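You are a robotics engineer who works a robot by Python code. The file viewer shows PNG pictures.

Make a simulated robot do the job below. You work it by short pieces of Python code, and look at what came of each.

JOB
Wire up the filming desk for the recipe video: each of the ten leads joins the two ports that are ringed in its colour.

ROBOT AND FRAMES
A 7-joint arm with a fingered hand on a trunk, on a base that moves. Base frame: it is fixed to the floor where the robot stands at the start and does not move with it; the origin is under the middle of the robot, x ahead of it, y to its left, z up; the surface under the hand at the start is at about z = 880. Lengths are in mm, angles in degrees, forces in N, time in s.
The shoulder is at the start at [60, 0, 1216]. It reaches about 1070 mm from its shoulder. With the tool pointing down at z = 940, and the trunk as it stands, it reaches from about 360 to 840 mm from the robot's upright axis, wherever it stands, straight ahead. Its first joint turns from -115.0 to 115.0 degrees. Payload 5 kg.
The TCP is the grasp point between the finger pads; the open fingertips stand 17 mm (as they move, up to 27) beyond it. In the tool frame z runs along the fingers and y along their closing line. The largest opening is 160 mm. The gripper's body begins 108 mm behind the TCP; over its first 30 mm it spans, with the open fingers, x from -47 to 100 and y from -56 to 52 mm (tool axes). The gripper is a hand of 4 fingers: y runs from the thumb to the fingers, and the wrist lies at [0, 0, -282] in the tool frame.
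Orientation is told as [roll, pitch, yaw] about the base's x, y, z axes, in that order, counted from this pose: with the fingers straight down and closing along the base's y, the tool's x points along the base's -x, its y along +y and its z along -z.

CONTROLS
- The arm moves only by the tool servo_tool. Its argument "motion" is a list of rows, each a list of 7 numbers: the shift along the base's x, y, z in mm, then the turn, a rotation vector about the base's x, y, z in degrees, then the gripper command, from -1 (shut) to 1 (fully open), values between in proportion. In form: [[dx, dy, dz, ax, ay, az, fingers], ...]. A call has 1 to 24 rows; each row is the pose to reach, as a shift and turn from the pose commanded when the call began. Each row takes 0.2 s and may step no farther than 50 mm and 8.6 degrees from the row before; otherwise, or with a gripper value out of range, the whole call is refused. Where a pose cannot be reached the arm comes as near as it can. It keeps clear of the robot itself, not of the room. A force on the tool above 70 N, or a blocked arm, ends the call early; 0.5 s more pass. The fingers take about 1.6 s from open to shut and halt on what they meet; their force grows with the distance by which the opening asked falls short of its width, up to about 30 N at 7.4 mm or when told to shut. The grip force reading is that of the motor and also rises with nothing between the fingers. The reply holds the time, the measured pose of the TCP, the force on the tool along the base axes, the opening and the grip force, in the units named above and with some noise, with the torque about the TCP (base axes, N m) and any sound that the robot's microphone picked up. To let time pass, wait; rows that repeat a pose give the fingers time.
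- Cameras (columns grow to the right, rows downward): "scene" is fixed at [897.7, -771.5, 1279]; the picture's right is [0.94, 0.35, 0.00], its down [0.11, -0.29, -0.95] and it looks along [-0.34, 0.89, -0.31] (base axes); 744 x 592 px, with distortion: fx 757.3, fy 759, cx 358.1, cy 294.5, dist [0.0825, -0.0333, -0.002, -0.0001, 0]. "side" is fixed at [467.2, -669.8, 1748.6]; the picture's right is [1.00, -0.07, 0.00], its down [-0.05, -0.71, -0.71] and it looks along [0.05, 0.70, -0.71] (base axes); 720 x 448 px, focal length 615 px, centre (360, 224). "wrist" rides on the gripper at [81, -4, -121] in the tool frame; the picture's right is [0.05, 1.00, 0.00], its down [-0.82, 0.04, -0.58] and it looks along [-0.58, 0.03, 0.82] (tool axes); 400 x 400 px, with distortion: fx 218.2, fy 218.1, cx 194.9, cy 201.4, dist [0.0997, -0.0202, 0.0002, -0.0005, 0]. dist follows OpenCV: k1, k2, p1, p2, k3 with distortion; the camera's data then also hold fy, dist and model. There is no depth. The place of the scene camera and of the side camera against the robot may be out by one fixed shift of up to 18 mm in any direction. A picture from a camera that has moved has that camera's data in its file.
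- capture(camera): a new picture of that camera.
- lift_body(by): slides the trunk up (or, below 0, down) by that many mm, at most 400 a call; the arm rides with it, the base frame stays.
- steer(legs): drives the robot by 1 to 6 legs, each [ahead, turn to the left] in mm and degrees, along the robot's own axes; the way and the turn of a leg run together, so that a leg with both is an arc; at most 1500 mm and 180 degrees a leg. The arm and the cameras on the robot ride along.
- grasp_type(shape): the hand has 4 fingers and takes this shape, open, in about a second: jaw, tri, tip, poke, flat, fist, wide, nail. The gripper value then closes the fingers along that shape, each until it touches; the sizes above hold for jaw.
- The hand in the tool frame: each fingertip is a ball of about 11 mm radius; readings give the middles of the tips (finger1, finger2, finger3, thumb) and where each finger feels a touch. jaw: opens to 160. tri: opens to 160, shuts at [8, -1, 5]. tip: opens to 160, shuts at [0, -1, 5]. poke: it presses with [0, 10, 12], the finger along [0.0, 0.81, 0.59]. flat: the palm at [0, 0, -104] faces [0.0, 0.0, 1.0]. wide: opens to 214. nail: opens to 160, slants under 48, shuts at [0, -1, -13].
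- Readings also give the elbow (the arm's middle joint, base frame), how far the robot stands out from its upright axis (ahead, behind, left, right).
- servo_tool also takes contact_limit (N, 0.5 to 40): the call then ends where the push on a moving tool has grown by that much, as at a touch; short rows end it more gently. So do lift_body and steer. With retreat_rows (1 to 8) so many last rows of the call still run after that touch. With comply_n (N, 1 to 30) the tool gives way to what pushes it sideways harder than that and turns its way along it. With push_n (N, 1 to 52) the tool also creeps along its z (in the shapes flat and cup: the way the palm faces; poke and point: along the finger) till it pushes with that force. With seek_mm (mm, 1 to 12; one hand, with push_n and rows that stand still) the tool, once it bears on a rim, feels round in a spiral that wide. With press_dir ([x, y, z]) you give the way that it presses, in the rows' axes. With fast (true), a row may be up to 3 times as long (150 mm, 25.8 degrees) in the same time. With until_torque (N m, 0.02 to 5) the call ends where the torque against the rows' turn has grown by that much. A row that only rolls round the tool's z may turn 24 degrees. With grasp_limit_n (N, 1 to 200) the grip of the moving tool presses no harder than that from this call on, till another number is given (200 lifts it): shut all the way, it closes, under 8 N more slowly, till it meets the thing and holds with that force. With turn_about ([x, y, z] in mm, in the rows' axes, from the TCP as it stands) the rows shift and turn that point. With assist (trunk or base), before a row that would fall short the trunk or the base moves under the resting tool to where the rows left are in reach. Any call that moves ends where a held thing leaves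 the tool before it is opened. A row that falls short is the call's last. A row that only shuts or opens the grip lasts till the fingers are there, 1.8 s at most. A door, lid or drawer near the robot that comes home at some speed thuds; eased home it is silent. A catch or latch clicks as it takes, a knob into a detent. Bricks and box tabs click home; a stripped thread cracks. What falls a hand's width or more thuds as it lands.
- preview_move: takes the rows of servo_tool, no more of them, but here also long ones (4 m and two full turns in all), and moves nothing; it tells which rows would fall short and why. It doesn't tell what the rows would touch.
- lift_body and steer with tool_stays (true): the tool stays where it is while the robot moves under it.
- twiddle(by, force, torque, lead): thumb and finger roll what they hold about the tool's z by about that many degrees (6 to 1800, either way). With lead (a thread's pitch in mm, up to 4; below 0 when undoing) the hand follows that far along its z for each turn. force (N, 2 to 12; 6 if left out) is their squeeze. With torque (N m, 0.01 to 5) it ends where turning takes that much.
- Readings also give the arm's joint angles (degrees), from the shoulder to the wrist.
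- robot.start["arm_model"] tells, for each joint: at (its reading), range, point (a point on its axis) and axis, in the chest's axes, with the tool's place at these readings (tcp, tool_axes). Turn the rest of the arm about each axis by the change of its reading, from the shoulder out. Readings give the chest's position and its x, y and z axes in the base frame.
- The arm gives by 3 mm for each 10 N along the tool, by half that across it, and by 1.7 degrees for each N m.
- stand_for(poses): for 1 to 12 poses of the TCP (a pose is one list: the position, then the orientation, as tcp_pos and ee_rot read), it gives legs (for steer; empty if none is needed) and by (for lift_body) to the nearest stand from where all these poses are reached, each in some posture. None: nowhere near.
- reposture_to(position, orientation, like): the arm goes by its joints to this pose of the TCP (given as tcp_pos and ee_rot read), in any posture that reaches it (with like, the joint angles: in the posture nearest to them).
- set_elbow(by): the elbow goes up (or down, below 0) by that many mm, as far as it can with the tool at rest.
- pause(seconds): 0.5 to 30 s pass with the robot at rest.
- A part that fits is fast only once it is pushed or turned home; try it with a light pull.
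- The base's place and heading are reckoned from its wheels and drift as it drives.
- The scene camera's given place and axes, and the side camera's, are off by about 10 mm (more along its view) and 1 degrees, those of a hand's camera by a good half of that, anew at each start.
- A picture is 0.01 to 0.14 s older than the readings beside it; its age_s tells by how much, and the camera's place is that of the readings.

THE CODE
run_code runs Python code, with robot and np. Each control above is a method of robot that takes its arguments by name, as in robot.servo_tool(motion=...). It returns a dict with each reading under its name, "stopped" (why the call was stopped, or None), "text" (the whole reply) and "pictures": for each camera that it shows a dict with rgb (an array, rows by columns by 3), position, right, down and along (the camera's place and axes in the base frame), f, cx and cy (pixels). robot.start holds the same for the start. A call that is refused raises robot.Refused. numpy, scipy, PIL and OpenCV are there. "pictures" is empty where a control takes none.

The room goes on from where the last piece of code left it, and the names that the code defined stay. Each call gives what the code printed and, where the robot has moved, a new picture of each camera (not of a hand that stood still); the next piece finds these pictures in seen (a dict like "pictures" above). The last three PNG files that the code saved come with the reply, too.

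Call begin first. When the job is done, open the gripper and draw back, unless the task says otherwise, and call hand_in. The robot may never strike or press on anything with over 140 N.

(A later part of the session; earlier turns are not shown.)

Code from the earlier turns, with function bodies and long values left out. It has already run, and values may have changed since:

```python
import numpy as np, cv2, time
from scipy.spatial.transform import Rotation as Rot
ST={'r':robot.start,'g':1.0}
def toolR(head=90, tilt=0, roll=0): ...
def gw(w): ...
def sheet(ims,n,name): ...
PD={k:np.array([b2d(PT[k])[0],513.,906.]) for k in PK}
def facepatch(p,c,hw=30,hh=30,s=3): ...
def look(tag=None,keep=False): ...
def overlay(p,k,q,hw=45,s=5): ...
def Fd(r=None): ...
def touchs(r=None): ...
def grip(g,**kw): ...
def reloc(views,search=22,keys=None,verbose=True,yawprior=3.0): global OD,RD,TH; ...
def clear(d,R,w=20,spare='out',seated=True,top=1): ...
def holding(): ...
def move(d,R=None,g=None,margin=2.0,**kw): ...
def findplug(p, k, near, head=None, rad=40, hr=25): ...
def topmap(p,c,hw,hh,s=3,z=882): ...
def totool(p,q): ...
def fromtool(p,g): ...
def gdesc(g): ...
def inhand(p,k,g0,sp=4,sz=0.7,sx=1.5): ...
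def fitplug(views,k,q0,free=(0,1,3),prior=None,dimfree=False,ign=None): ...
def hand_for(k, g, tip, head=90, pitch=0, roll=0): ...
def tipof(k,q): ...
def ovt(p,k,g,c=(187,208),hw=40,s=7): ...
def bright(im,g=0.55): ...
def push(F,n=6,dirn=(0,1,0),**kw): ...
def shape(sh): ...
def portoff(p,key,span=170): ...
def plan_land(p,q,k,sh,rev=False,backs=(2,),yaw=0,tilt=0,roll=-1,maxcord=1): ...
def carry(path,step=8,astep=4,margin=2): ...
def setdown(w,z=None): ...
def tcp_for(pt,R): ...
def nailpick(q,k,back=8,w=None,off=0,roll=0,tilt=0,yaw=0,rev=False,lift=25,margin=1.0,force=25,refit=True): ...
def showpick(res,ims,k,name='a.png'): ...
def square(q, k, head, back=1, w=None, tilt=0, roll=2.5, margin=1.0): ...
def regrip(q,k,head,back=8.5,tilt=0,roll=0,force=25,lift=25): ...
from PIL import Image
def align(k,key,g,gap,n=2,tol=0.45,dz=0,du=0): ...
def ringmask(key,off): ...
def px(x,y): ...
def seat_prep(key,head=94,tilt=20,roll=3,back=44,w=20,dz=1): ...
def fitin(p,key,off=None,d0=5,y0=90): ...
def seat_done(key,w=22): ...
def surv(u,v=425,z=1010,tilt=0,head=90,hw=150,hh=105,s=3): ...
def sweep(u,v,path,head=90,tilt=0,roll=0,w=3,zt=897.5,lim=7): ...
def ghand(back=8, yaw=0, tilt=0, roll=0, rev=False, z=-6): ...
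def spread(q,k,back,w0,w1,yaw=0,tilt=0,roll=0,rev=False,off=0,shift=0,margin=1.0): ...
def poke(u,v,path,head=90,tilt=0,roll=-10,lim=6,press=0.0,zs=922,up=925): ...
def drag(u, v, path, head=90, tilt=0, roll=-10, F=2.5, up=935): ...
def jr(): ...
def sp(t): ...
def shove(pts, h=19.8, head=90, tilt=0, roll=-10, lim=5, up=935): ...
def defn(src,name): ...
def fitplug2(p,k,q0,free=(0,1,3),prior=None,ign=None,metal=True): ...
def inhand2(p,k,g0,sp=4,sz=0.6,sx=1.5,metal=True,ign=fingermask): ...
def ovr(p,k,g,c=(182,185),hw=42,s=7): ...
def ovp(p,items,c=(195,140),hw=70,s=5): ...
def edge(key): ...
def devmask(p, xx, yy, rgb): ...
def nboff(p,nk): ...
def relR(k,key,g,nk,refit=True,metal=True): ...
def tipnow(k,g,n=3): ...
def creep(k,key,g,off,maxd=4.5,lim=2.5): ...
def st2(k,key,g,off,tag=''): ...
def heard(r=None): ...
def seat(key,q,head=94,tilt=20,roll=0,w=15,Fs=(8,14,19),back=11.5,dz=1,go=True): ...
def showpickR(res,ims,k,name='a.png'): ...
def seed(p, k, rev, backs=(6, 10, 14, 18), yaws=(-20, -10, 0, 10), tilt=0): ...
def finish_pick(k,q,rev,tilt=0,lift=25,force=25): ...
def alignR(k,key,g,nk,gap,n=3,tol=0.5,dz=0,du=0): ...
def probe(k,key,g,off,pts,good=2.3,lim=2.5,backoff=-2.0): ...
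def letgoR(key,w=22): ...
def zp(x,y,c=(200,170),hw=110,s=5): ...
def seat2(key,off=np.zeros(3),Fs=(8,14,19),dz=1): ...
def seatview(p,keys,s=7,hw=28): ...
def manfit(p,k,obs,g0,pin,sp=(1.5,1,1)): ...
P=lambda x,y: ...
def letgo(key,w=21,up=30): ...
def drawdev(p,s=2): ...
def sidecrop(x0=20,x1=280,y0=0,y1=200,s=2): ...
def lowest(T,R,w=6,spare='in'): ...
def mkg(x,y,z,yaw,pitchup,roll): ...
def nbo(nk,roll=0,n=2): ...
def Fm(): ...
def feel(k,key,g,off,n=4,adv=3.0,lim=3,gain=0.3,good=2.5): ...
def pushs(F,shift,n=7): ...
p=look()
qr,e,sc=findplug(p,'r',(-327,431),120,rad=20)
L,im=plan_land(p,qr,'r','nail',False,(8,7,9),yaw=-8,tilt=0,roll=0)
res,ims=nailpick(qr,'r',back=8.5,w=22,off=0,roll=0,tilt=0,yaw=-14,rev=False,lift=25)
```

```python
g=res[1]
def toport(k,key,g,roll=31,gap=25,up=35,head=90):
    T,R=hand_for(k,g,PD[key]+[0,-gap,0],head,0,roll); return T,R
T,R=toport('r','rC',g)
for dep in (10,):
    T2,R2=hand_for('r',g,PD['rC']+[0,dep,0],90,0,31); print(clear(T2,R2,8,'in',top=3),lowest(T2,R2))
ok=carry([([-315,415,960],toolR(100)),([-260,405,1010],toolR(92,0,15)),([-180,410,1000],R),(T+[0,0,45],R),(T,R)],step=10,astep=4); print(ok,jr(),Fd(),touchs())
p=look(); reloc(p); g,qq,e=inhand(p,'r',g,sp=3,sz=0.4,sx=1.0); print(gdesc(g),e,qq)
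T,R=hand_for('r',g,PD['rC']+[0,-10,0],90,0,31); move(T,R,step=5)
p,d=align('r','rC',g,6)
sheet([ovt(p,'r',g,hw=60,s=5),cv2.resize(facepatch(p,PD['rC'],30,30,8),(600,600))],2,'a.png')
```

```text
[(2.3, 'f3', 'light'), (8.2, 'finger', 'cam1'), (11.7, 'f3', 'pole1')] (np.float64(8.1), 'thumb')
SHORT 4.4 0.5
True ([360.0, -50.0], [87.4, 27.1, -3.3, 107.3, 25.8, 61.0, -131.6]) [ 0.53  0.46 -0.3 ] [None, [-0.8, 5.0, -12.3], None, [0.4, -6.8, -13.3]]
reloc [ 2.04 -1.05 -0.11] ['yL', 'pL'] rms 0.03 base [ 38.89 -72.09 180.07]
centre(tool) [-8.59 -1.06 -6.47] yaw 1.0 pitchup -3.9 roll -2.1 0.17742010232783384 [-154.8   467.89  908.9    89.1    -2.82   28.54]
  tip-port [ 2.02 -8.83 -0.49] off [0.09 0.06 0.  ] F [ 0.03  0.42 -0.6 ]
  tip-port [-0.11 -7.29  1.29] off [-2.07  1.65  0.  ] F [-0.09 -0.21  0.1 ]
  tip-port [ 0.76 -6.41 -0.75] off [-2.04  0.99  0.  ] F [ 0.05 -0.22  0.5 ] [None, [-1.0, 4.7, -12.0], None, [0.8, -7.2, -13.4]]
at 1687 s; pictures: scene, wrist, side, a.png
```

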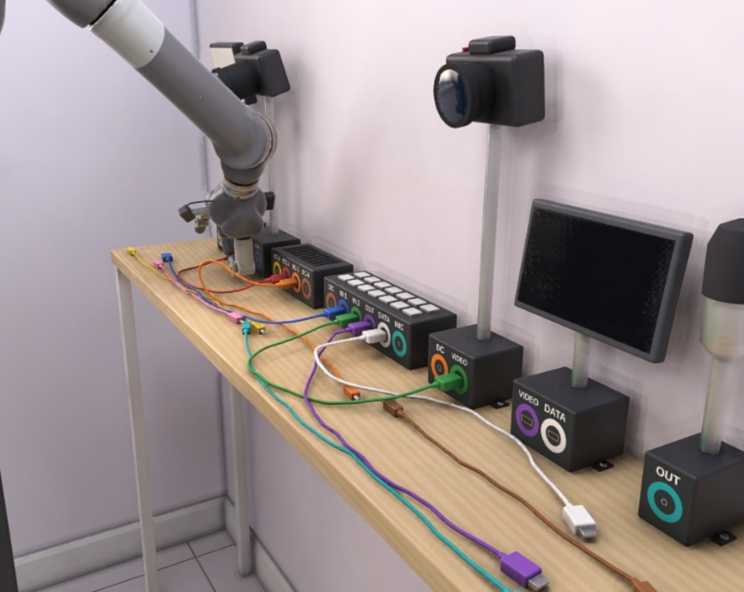

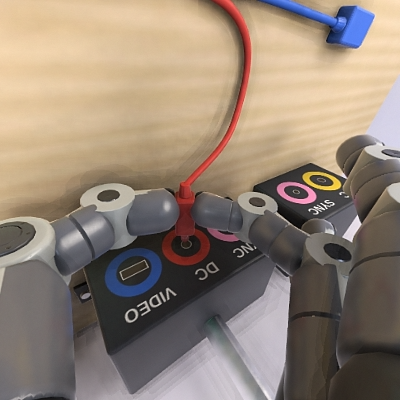

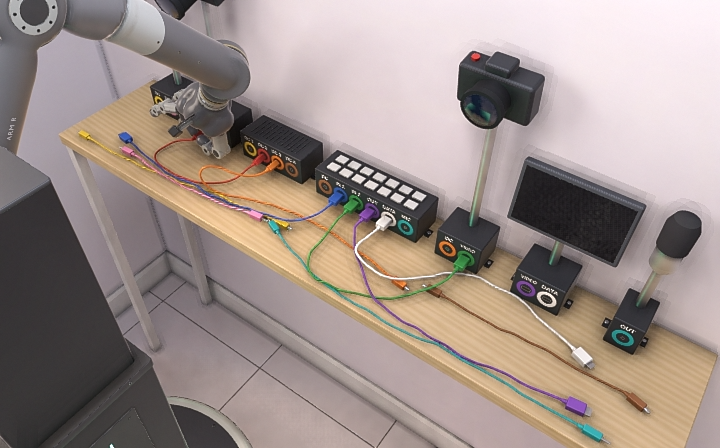

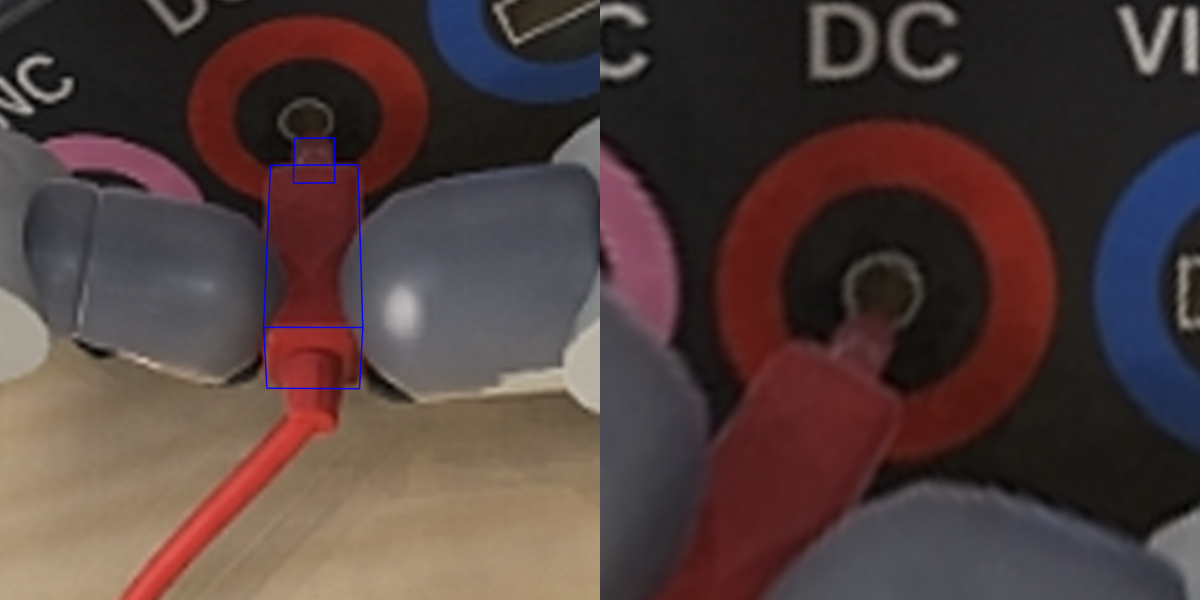

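```python
def drivehome(k,key,g,off,Fs=(4,8,11,14,17),show=None):
    ims=[]; hh=False
    for F in Fs:
        f=Fd(); r=pushs(F,np.clip([f[0]*0.22,0,f[2]*0.22],-1,1),n=7); hh=heard(r); t=st2(k,key,g,off,str(F)); p=look(); ims.append(show(p) if show else ovt(p,k,g,hw=40,s=4))
        if hh or not holding(): break
    return hh,ims
off=np.mean([portoff(look(),'rC') for i in range(3)],0); print(off)
t=probe('r','rC',g,off,[(0,0.5),(0,1.7),(-1.2,0.5),(1.2,0.5)],good=1.5)
if t is not None:
    hh,ims=drivehome('r','rC',g,off,Fs=(4,8,11)); print(hh); sheet(ims,3,'a.png')
```

```text
[-2.04  0.99  0.  ]
  creep -> [-0.18  1.94  0.38] stopped F [-0.38 -1.25 -0.7 ] M [ 0.04  0.   -0.01] [1, 3] 24.8
  4 tip [-0.19  2.08  0.09] F [-0.91 -3.69  0.7 ] M [ 0.06 -0.03 -0.02] [1, 3] w 7.9 25.6 []
  8 tip [-1.03  4.33 -0.33] F [-0.29 -3.03 -1.2 ] M [ 0.01 -0.   -0.03] [1, 3] w 7.4 25.8 []
  11 tip [-1.1   7.66 -0.89] F [ 0.98 -8.79 -0.6 ] M [ 0.05  0.   -0.06] [1, 3] w 7.4 25.3 []
False
at 1696 s; pictures: scene, wrist, side, a.png
```

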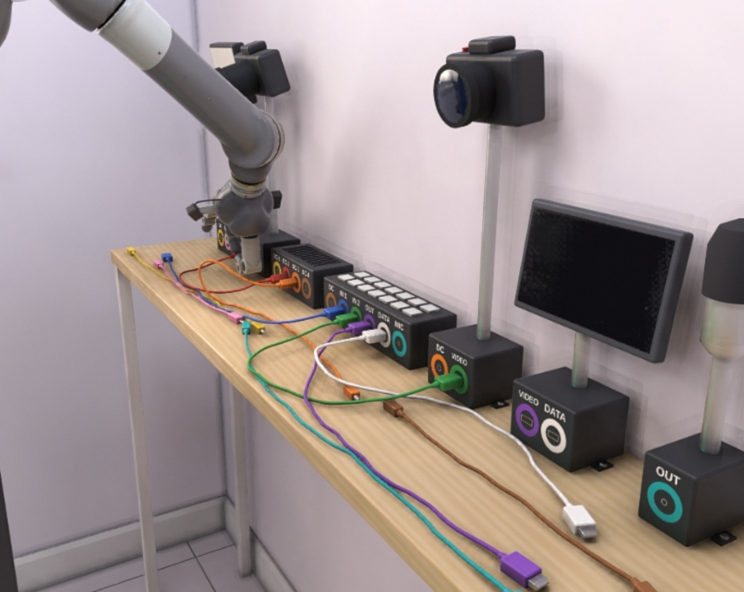

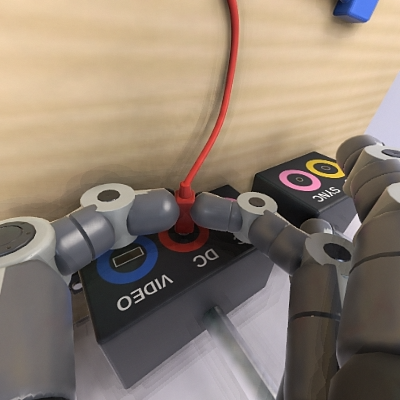

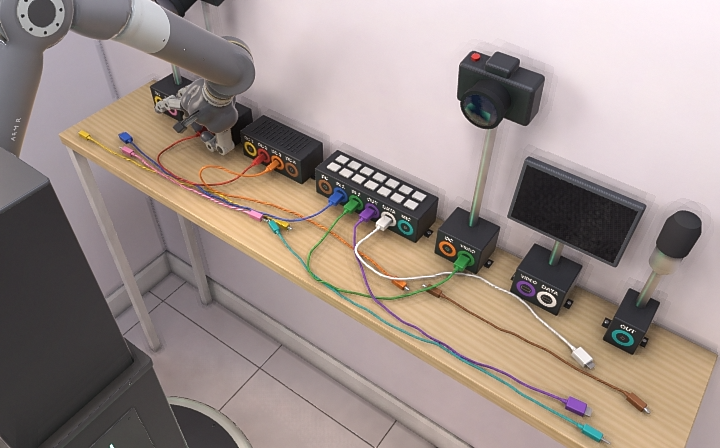

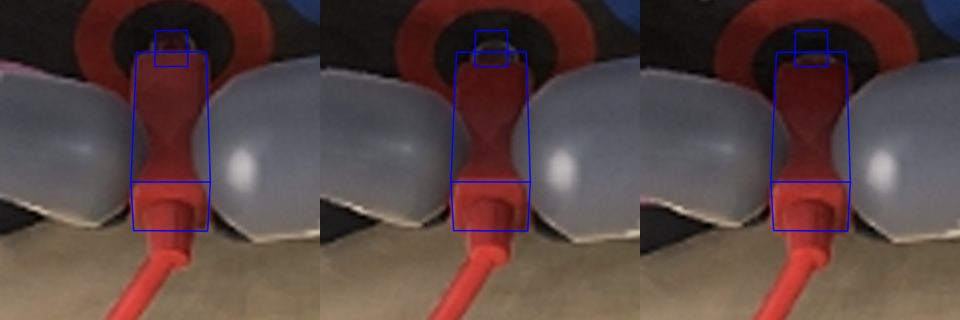

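```python
hh,ims=drivehome('r','rC',g,off,Fs=(14,17)); print(hh)
if hh:
    push(14,n=3); letgo('rC',w=19,up=32)
    move([-130,420,975],toolR(90,5,15)); move([-150,425,965],toolR(90,12,0)); grip(1); p=look(); reloc(p); sheet(seatview(p,['rC']),1,'b.png')
    move([-200,395,1000],toolR(90)); p,m=surv(-240,395,1000,hw=190); Image.fromarray(m).save('a.png')
```

```text
14 tip [-0.7  12.07 -0.88] F [  0.61 -11.89  -0.8 ] M [ 0.12  0.03 -0.07] [1, 3] w 7.4 25.2 ['heard: snap']
True
eased [ 0.62 -3.17 -2.1 ]
None [-0.08 -0.07  0.7 ] []
[-0.02  0.64 -0.3 ] []
reloc [-2.56  0.6   0.13] ['pL', 'pC', 'rC', 'bC', 'yP'] rms 0.21 base [ 40.13 -73.13 179.94]
reloc [ 1.69 -0.39 -0.03] ['yL', 'pL', 'pC', 'rC', 'bC'] rms 0.11 base [ 38.71 -72.63 179.97]
at 1708 s; pictures: scene, wrist, side, b.png, a.png
```

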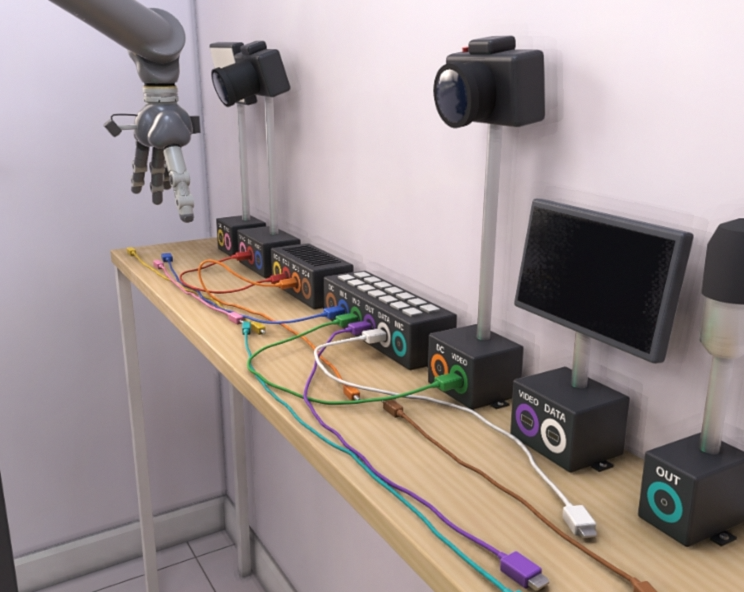

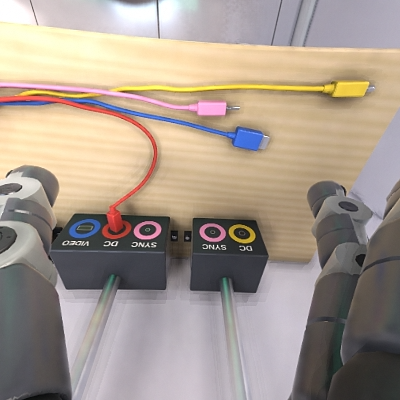

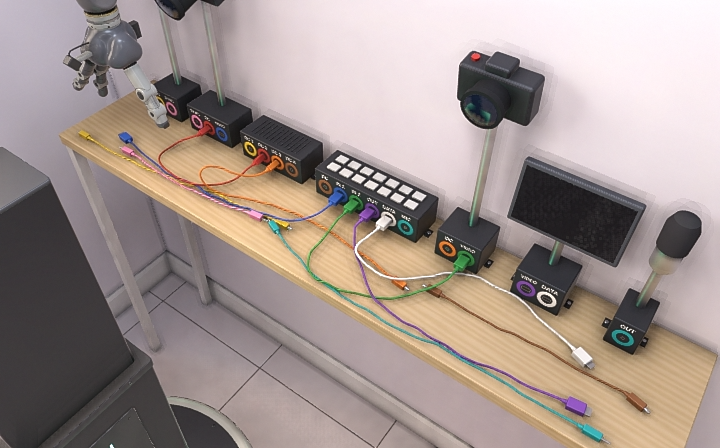

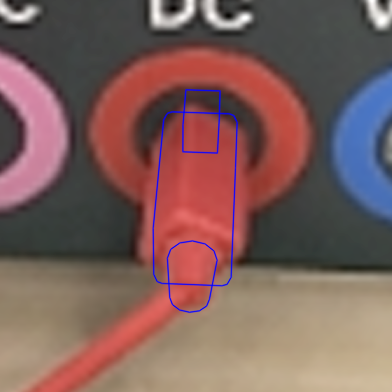

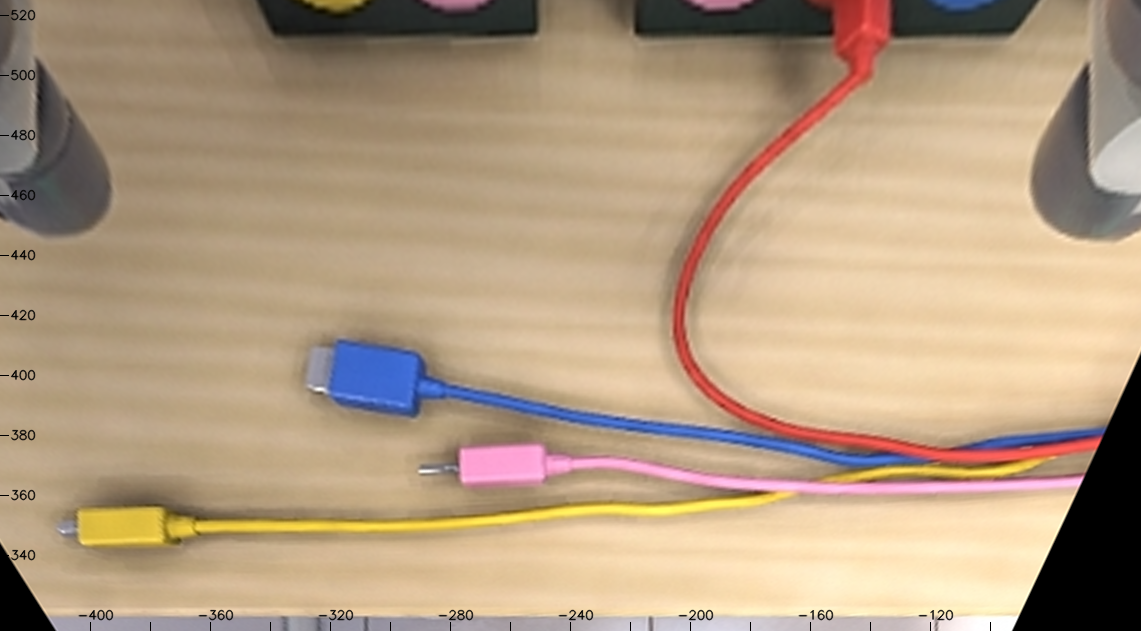

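```python
move([-300,410,950],toolR(90)); pa=look(); move([-300,400,945],toolR(170)); pb=look()
q,e,sc=findplug(pa,'b',(-304,398),172,rad=20); print(q,e)
best=None
for rl in (0,-30,30):
    q2,e2,_=fitplug([pa,pb],'b',np.r_[q[:2],887,q[3],0,rl],free=range(6)); print(q2,e2)
    if best is None or e2<best[1]: best=(q2,e2)
sheet([overlay(pa,'b',best[0],40,7),overlay(pb,'b',best[0],40,7)],2,'a.png')
```

```text
[-303.71  398.97  885.45  169.98    0.      0.  ] 0.15051096276652265
[-303.5   398.32  886.58  169.56   -3.72   -3.25] 0.15226398087937743
[-303.47  398.45  886.86  169.3    -1.75  -29.21] 0.23976088215343602
[-303.5   398.32  886.58  169.56   -3.73   -3.25] 0.15221205989483771
at 1712 s; pictures: scene, wrist, side, a.png
```

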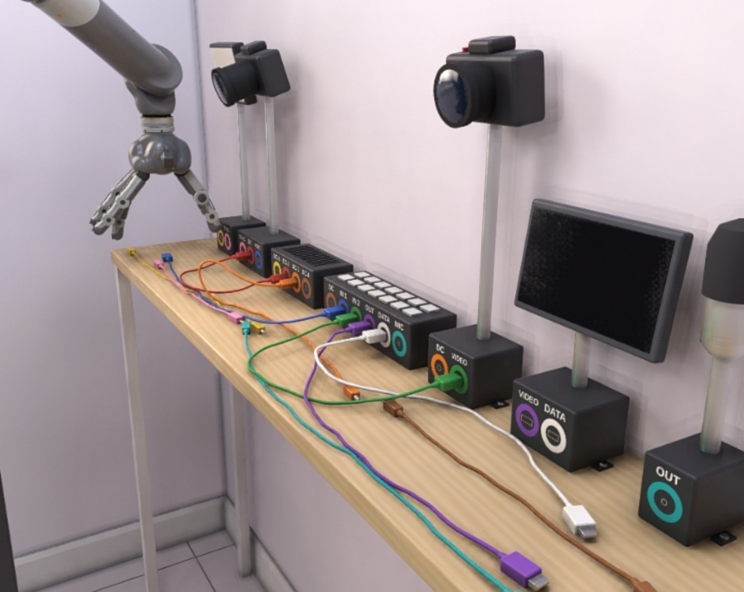

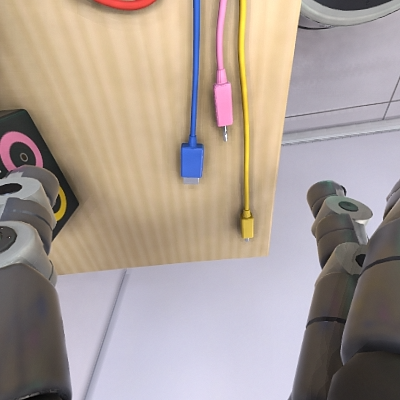

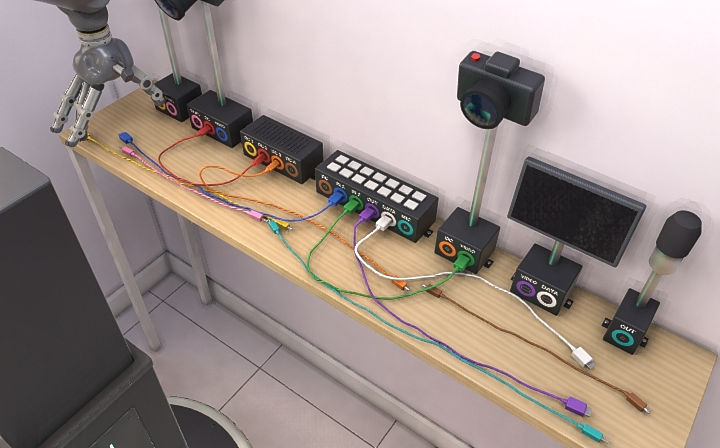

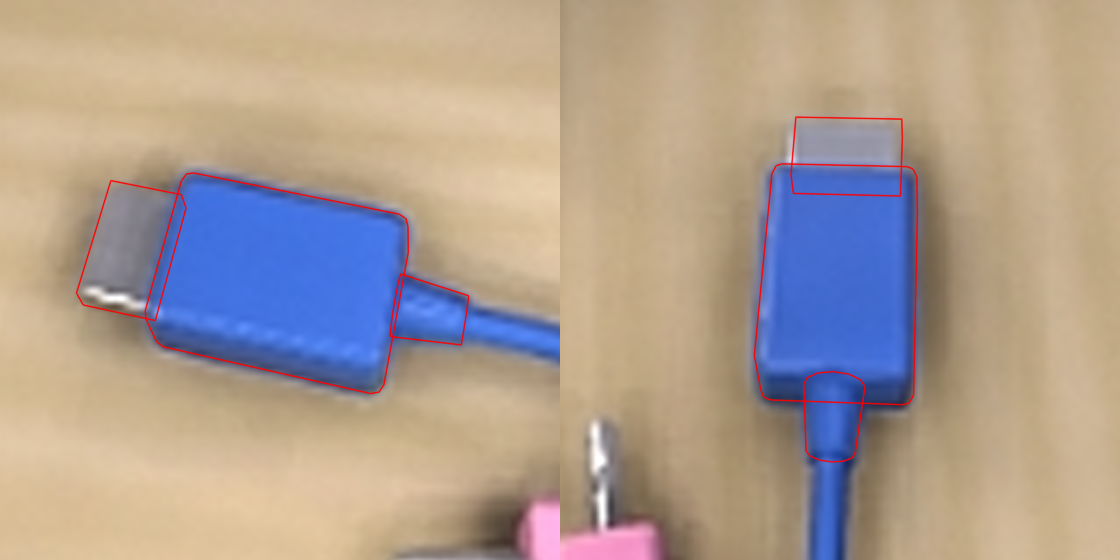

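```python
move([-305,385,965],toolR(90))
shove([(-304,372),(-303,385),(-302,394)],tilt=5,up=945)
move([-300,410,975],toolR(90)); shape('nail'); p=look(); reloc(p)
qb,e,sc=findplug(p,'b',(-304,410),170,rad=20); print(qb,e)
L,im=plan_land(p,qb,'b','nail',False,(9,8,10),yaw=14,tilt=13,roll=2.5); Image.fromarray(im).save('a.png')
for yaw,tilt in((10,13),(10,17),(13,17)):
    gg=ghand(9.5,yaw,tilt,0,False)
    for dep in(0,5):
        T,R=hand_for('b',gg,PD['bC']+[0,dep,0],90,0,0); print(yaw,tilt,dep,clear(T,R,16,'in',top=3))
```

```text
down: ball [-304.92  371.31   20.64] False
    [-304.84  384.41   22.14] [-0.76  0.27  0.8 ] None
    [-303.76  394.97   21.04] [ 0.39  0.47 -0.3 ] None
reloc [-0.12 -0.52  0.02] ['yL', 'pL', 'pC'] rms 0.18 base [ 38.62 -72.22 179.95]
[-299.68  413.32  885.45  163.23    0.      0.  ] 0.14394439264276318
landing {'back': 9, 'w': 28.9, 'off': 0.0} cord gap 3.5 plug gap 4.0 swept [0. 0.] (12.5, 'wrist', 'lens1')
10 13 0 [(-4.5, 'wrist', 'lens1'), (2.4, 'finger', 'plugrC'), (9.6, 'f3', 'cam1')]
10 13 5 [(-9.3, 'wrist', 'lens1'), (-1.8, 'finger', 'plugrC'), (4.7, 'f3', 'cam1')]
10 17 0 [(2.9, 'finger', 'plugrC'), (9.7, 'f3', 'cam1'), (14.3, 'wrist', 'lens1')]
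10 17 5 [(-1.3, 'finger', 'plugrC'), (4.8, 'f3', 'cam1'), (9.4, 'wrist', 'lens1')]
13 17 0 [(4.2, 'finger', 'plugrC'), (14.6, 'wrist', 'lens1'), (15.1, 'f3', 'cam1')]
13 17 5 [(0.1, 'finger', 'plugrC'), (9.9, 'wrist', 'lens1'), (10.2, 'f3', 'cam1')]
at 1726 s; pictures: scene, wrist, side, a.png
```

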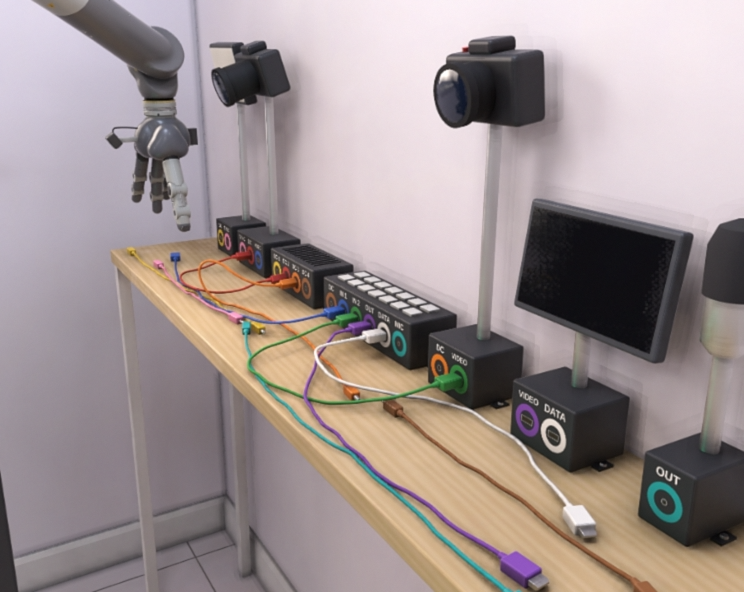

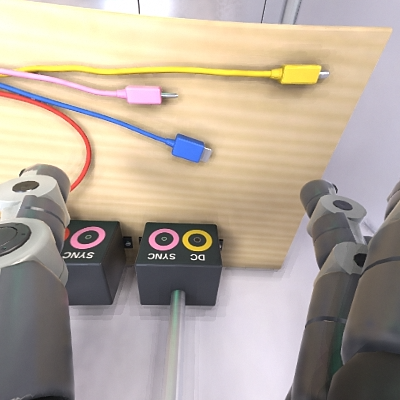

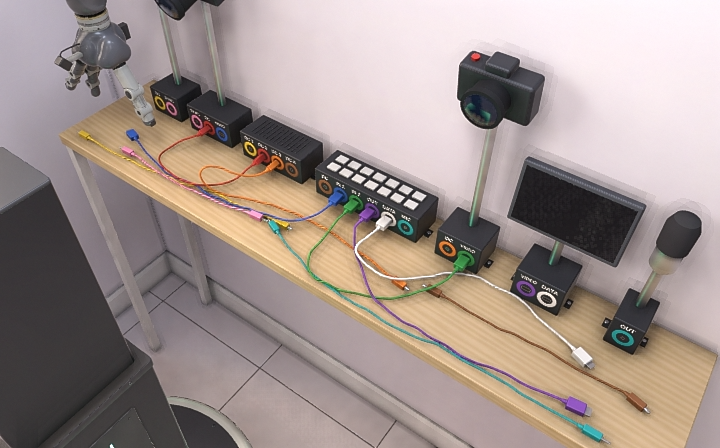

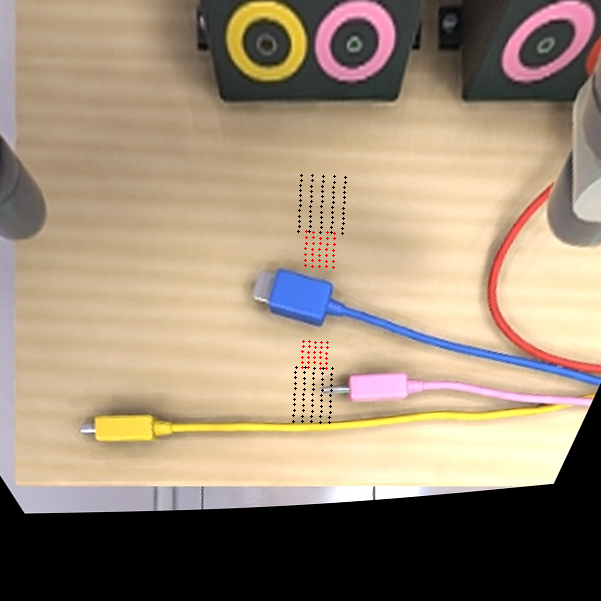

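```python
grip(gw(30),grasp_limit_n=200); move([-300,400,945],toolR(170,8,1))
res,ims=nailpick(qb,'b',back=10,w=30,off=0,roll=0.5,tilt=17,yaw=15,rev=False,lift=16)
showpick(res,ims,'b')
```

```text
refit [ 1.28 -1.78] 2.3 0.22
down [-292.14  409.56  880.3 ] F [-0.44  1.74  2.4 ] tips [ 4.79 12.44 24.6  13.62] [None, 41.4, None, -18.6]
shut 16.9 19.5 [None, [0.8, 7.7, -11.1], None, [-2.4, -11.9, -9.0]]
on desk: centre(tool) [-11.53  -4.58  -2.42] yaw -13.5 pitchup -16.4 roll -4.4 0.27
lifted : centre(tool) [-10.86  -4.29  -1.92] yaw -11.1 pitchup -17.3 roll 1.1 0.15 w 13.6 [None, [1.0, 8.2, -11.1], None, [-1.2, -12.0, -10.0]]
at 1743 s; pictures: scene, wrist, side, a.png
```

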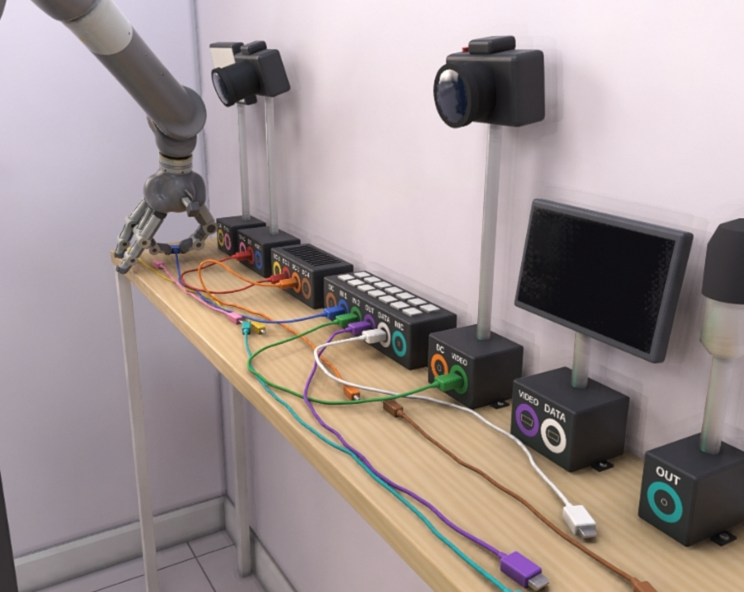

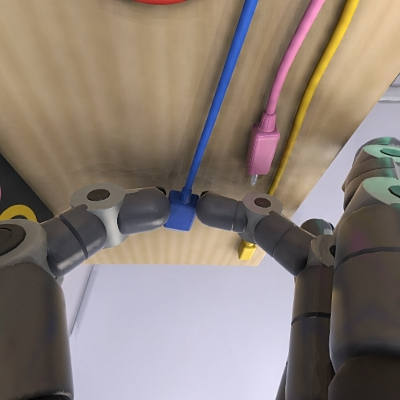

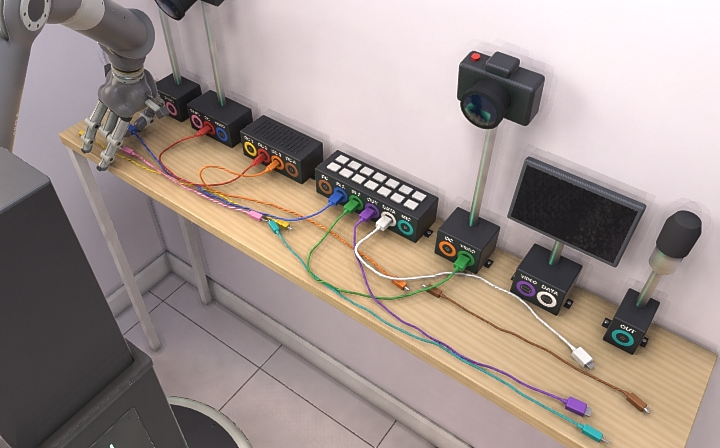

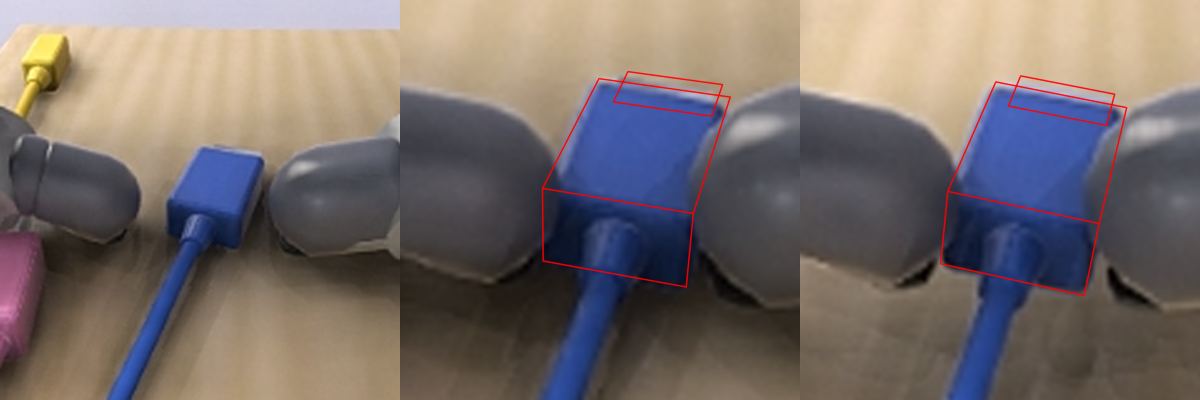

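```python
g=res[1]; T,R=hand_for('b',g,PD['bC']+[0,-28,0],90,0,0)
ok=carry([([-295,398,930],toolR(178,15,0)),([-270,395,985],toolR(145,15,0)),([-190,405,1000],toolR(112,17,0)),([-120,420,975],R),(T+[0,0,30],R),(T,R)],step=10,astep=4); print(ok,jr(),Fd(),touchs(),ST['r']['grip_width'],ST['r']['finger_force'])
p=look(); reloc(p); g,qq,e=inhand(p,'b',g,sp=3,sz=0.4,sx=1.0); print(gdesc(g),e,qq)
for dep in(0,5):
    T,R=hand_for('b',g,PD['bC']+[0,dep,0],90,0,0); print(dep,clear(T,R,14,'in',top=3))
T,R=hand_for('b',g,PD['bC']+[0,-12,0],90,0,0); move(T,R,step=5)
p,d=align('b','bC',g,7)
sheet([ovt(p,'b',g,hw=60,s=5),cv2.resize(facepatch(p,PD['bC'],30,30,8),(600,600))],2,'a.png')
```

```text
True ([360.0, -100.0], [83.2, 16.1, 7.0, 119.2, -20.3, 33.1, -87.1]) [2.95 1.48 8.7 ] [[36.1, 103.3, 11.6], [0.9, 8.2, -9.8], None, [-2.3, -12.3, -10.0]] 13.3 20.1
reloc [-1.03  2.11 -0.05] ['pC', 'bC'] rms 0.26 base [ 40.21 -74.14 180.  ]
centre(tool) [-10.88  -3.87  -2.4 ] yaw -9.4 pitchup -15.1 roll 0.3 0.31253400725659575 [-116.88  459.76  913.65   91.97    2.05   -0.11]
0 [(3.8, 'finger', 'plugrC'), (6.5, 'wrist', 'lens1'), (10.4, 'f3', 'cam1')]
5 [(-0.6, 'finger', 'plugrC'), (1.5, 'wrist', 'lens1'), (5.6, 'f3', 'cam1')]
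  tip-port [ -2.48 -13.32  -0.6 ] off [ 1.11 -0.59  0.  ] F [-0.4  -0.61  2.5 ]
  tip-port [ 1.66 -5.33 -0.82] off [ 0.04 -1.31  0.  ] F [-0.21  0.09  2.1 ]
  tip-port [-0.06 -7.52  0.66] off [ 0.93 -0.88  0.  ] F [0.44 1.17 0.1 ] [[33.7, 97.8, 13.0], [0.4, 7.3, -9.7], None, [-2.2, -11.0, -9.1]]
at 1757 s; pictures: scene, wrist, side, a.png
```

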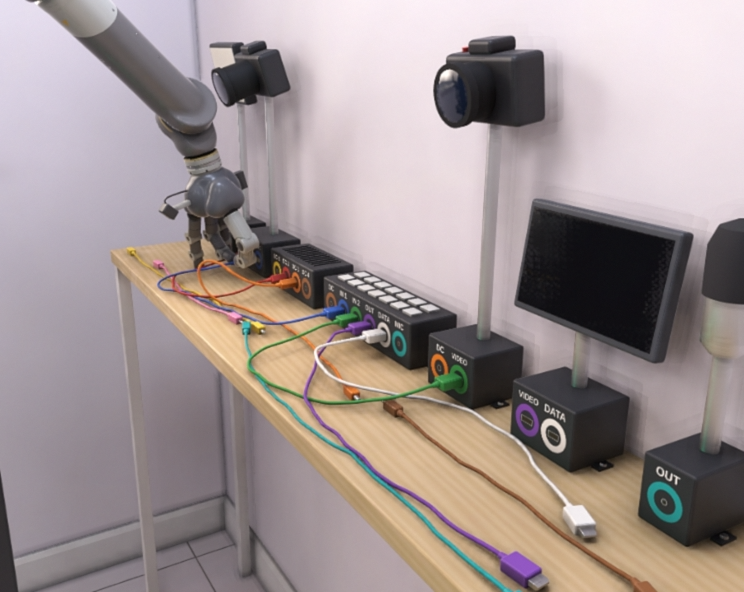

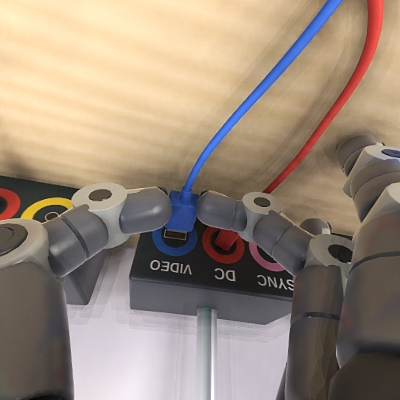

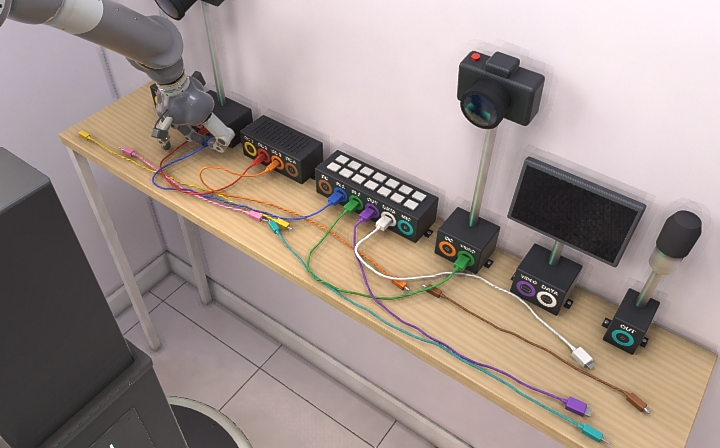

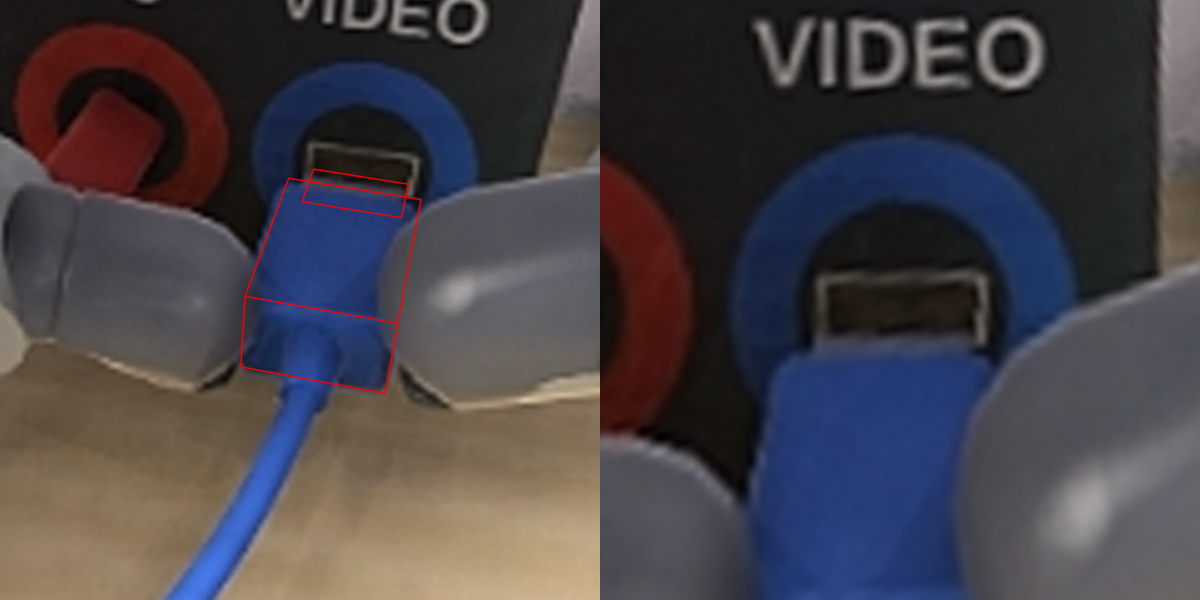

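```python
def inhand3(p,k,g0,key,sp=4,sz=0.4,sx=1.0):
    q0=fromtool(p,g0); piv=g0[1].T@(np.array([0,0,g0[0][2]])-g0[0]); off=portoff(p,key); off=np.zeros(3) if off is None else off
    def prior(q):
        g=totool(p,q); a=g[0]+g[1]@piv; dr=Rot.from_matrix(g0[1].T@g[1]).as_rotvec(degrees=True)
        return 0.6*np.array([a[0]/sx,(a[2]-g0[0][2])/sz,dr[0]/2.5,dr[1]/sp,dr[2]/8])
    q,e,_=fitplug([p],k,q0,free=range(6),prior=prior,ign=ringmask(key,off))
    return totool(p,q),q,e
p=look(); g3,qq,e=inhand3(p,'b',res[1],'bC'); print(gdesc(g3),e,qq,tipof('b',qq)-PD['bC'])
sheet([bright(ovt(p,'b',res[1],hw=36,s=7),0.7),bright(ovt(p,'b',g3,hw=36,s=7),0.7)],2,'a.png')
```

```text
centre(tool) [-10.68  -3.02  -2.58] yaw -7.2 pitchup -13.8 roll 1.4 0.12806527399707504 [-116.87  481.43  910.57   92.21    1.16    0.65] [-0.79 -8.79  1.23]
at 1757 s; pictures: a.png
```

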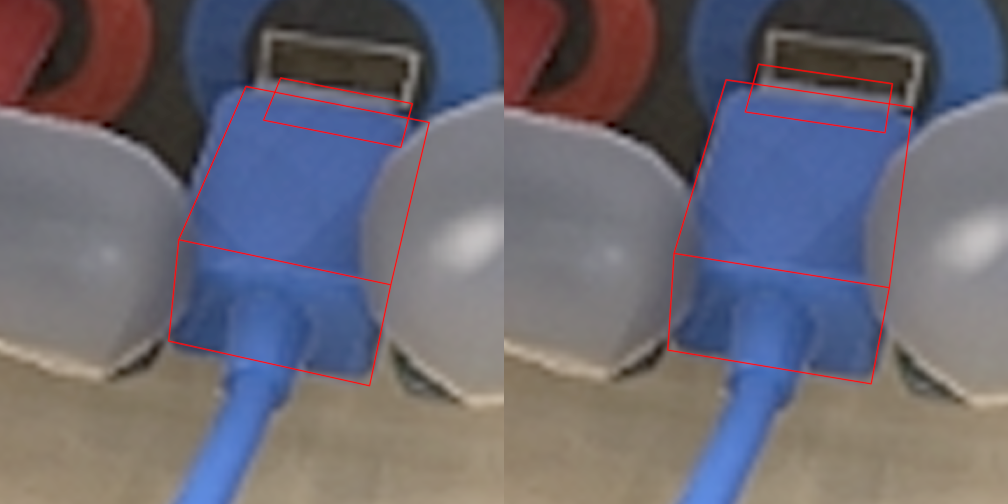

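```python
g=mkg(-10.5,-3.05,-2.4,-7.4,-15.0,1.2)
off=np.mean([portoff(look(),'bC') for i in range(3)],0); print(off)
T,R=hand_for('b',g,PD['bC']+off+[0,-6,0.5],92.5,0,0.8); move(T,R,step=3,margin=None)
p,d=align('b','bC',g,3,dz=0.5); off=portoff(p,'bC'); ims=[bright(ovt(p,'b',g,hw=36,s=7),0.7)]
t=probe('b','bC',g,off,[(0,0.5),(0,1.7),(0,-0.7)],good=1.8)
p=look(); ims.append(bright(ovt(p,'b',g,hw=36,s=7),0.7)); sheet(ims,2,'a.png'); print(touchs())
```

```text
[ 0.93 -0.87  0.  ]
  tip-port [-0.94 -8.06  0.05] off [1.11 0.28 0.  ] F [-0.68  1.4   0.5 ]
  tip-port [ 0.47 -1.13 -0.26] off [ 0.25 -1.71  0.  ] F [ 0.07 -0.08  0.  ]
  tip-port [-0.39 -4.83  0.75] off [0.14 0.09 0.  ] F [-0.66  0.62  0.7 ] [[33.4, 94.6, 14.7], [2.4, 8.4, -7.9], None, [-1.7, -12.1, -9.1]]
  creep -> [-0.53  1.43  0.59] stopped F [0.29 1.04 1.5 ] M [-0.04  0.08  0.02] [0, 1, 3] 24.7
  creep -> [1.04 1.73 0.7 ] stopped F [ 0.24 -1.51 -0.1 ] M [-0.    0.05 -0.01] [1, 3] 21.4
  creep -> [-0.   -2.21 -0.65] stopped F [1.01 0.21 3.  ] M [-0.11  0.2   0.01] [0, 1, 3] 25.1
[[34.1, 98.0, 12.9], [2.1, 8.4, -6.4], None, [-2.4, -11.0, -9.5]]
at 1770 s; pictures: scene, wrist, side, a.png
```

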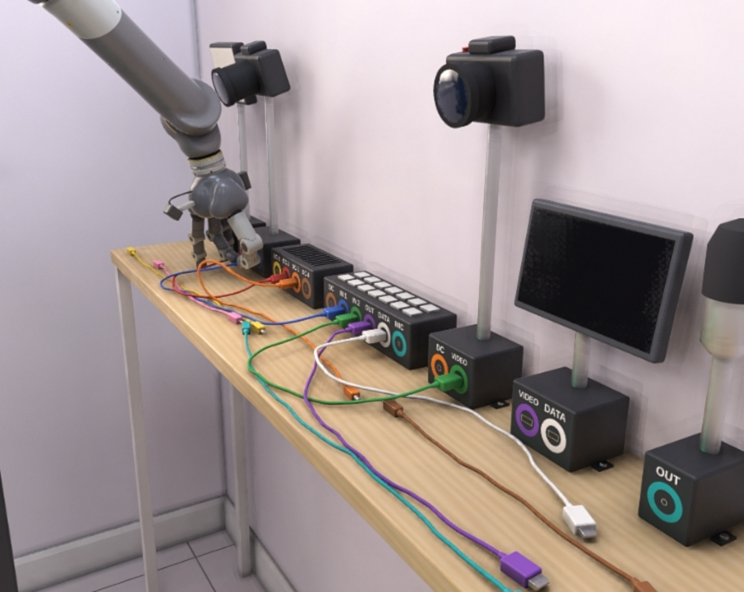

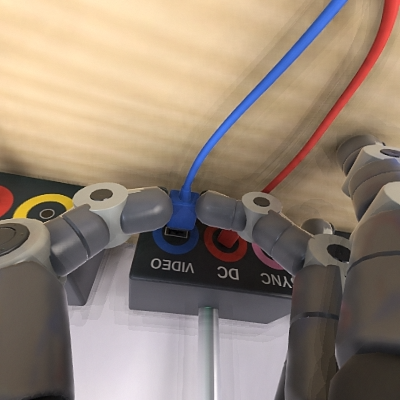

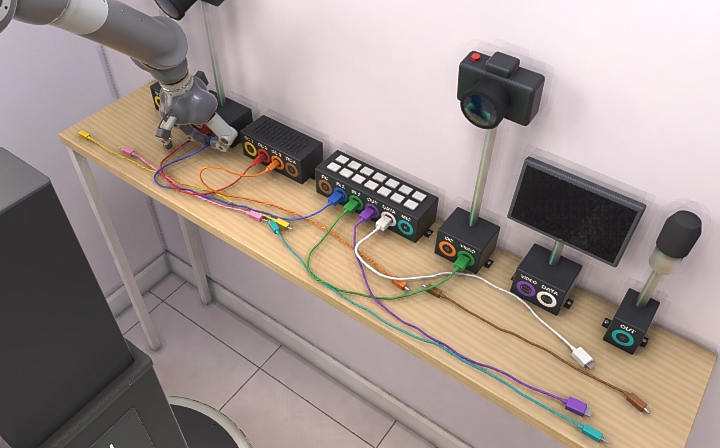

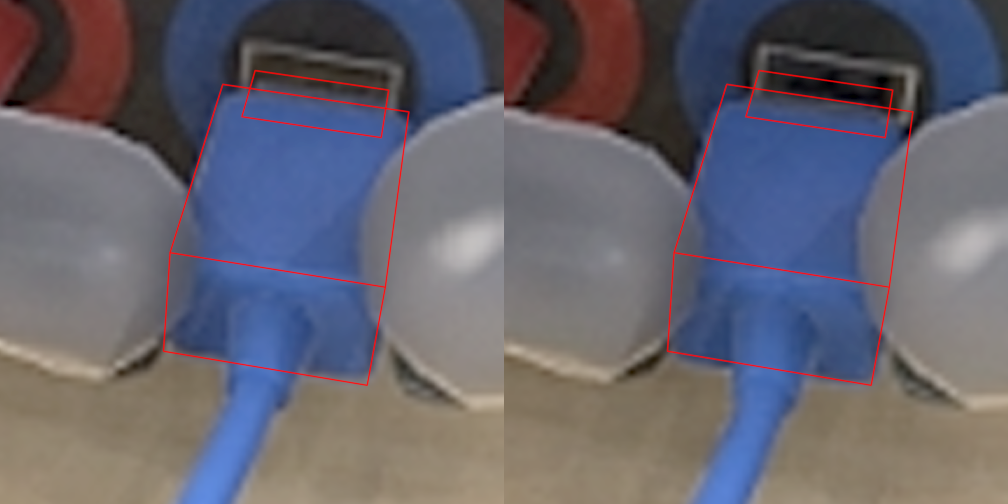

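```python
t=probe('b','bC',g,off,[(0,2.2)],good=1.8)
p=look(); ims=[bright(ovt(p,'b',g,hw=36,s=7),0.7)]; print(touchs())
r=push(3,n=5); st2('b','bC',g,off); p=look(); ims.append(bright(ovt(p,'b',g,hw=36,s=7),0.7)); sheet(ims,2,'a.png')
```

```text
creep -> [1.89 1.36 2.24] stopped F [ 0.12 -0.29 -0.1 ] M [-0.03  0.02 -0.03] [1, 3] 25.6
[None, [2.6, 8.0, -8.3], None, [-1.2, -11.1, -8.0]]
   tip [1.91 1.65 2.01] F [-0.08 -2.97  0.5 ] M [ 0.01  0.01 -0.01] [1, 3] w 9.8 24.9 []
at 1775 s; pictures: scene, wrist, side, a.png
```

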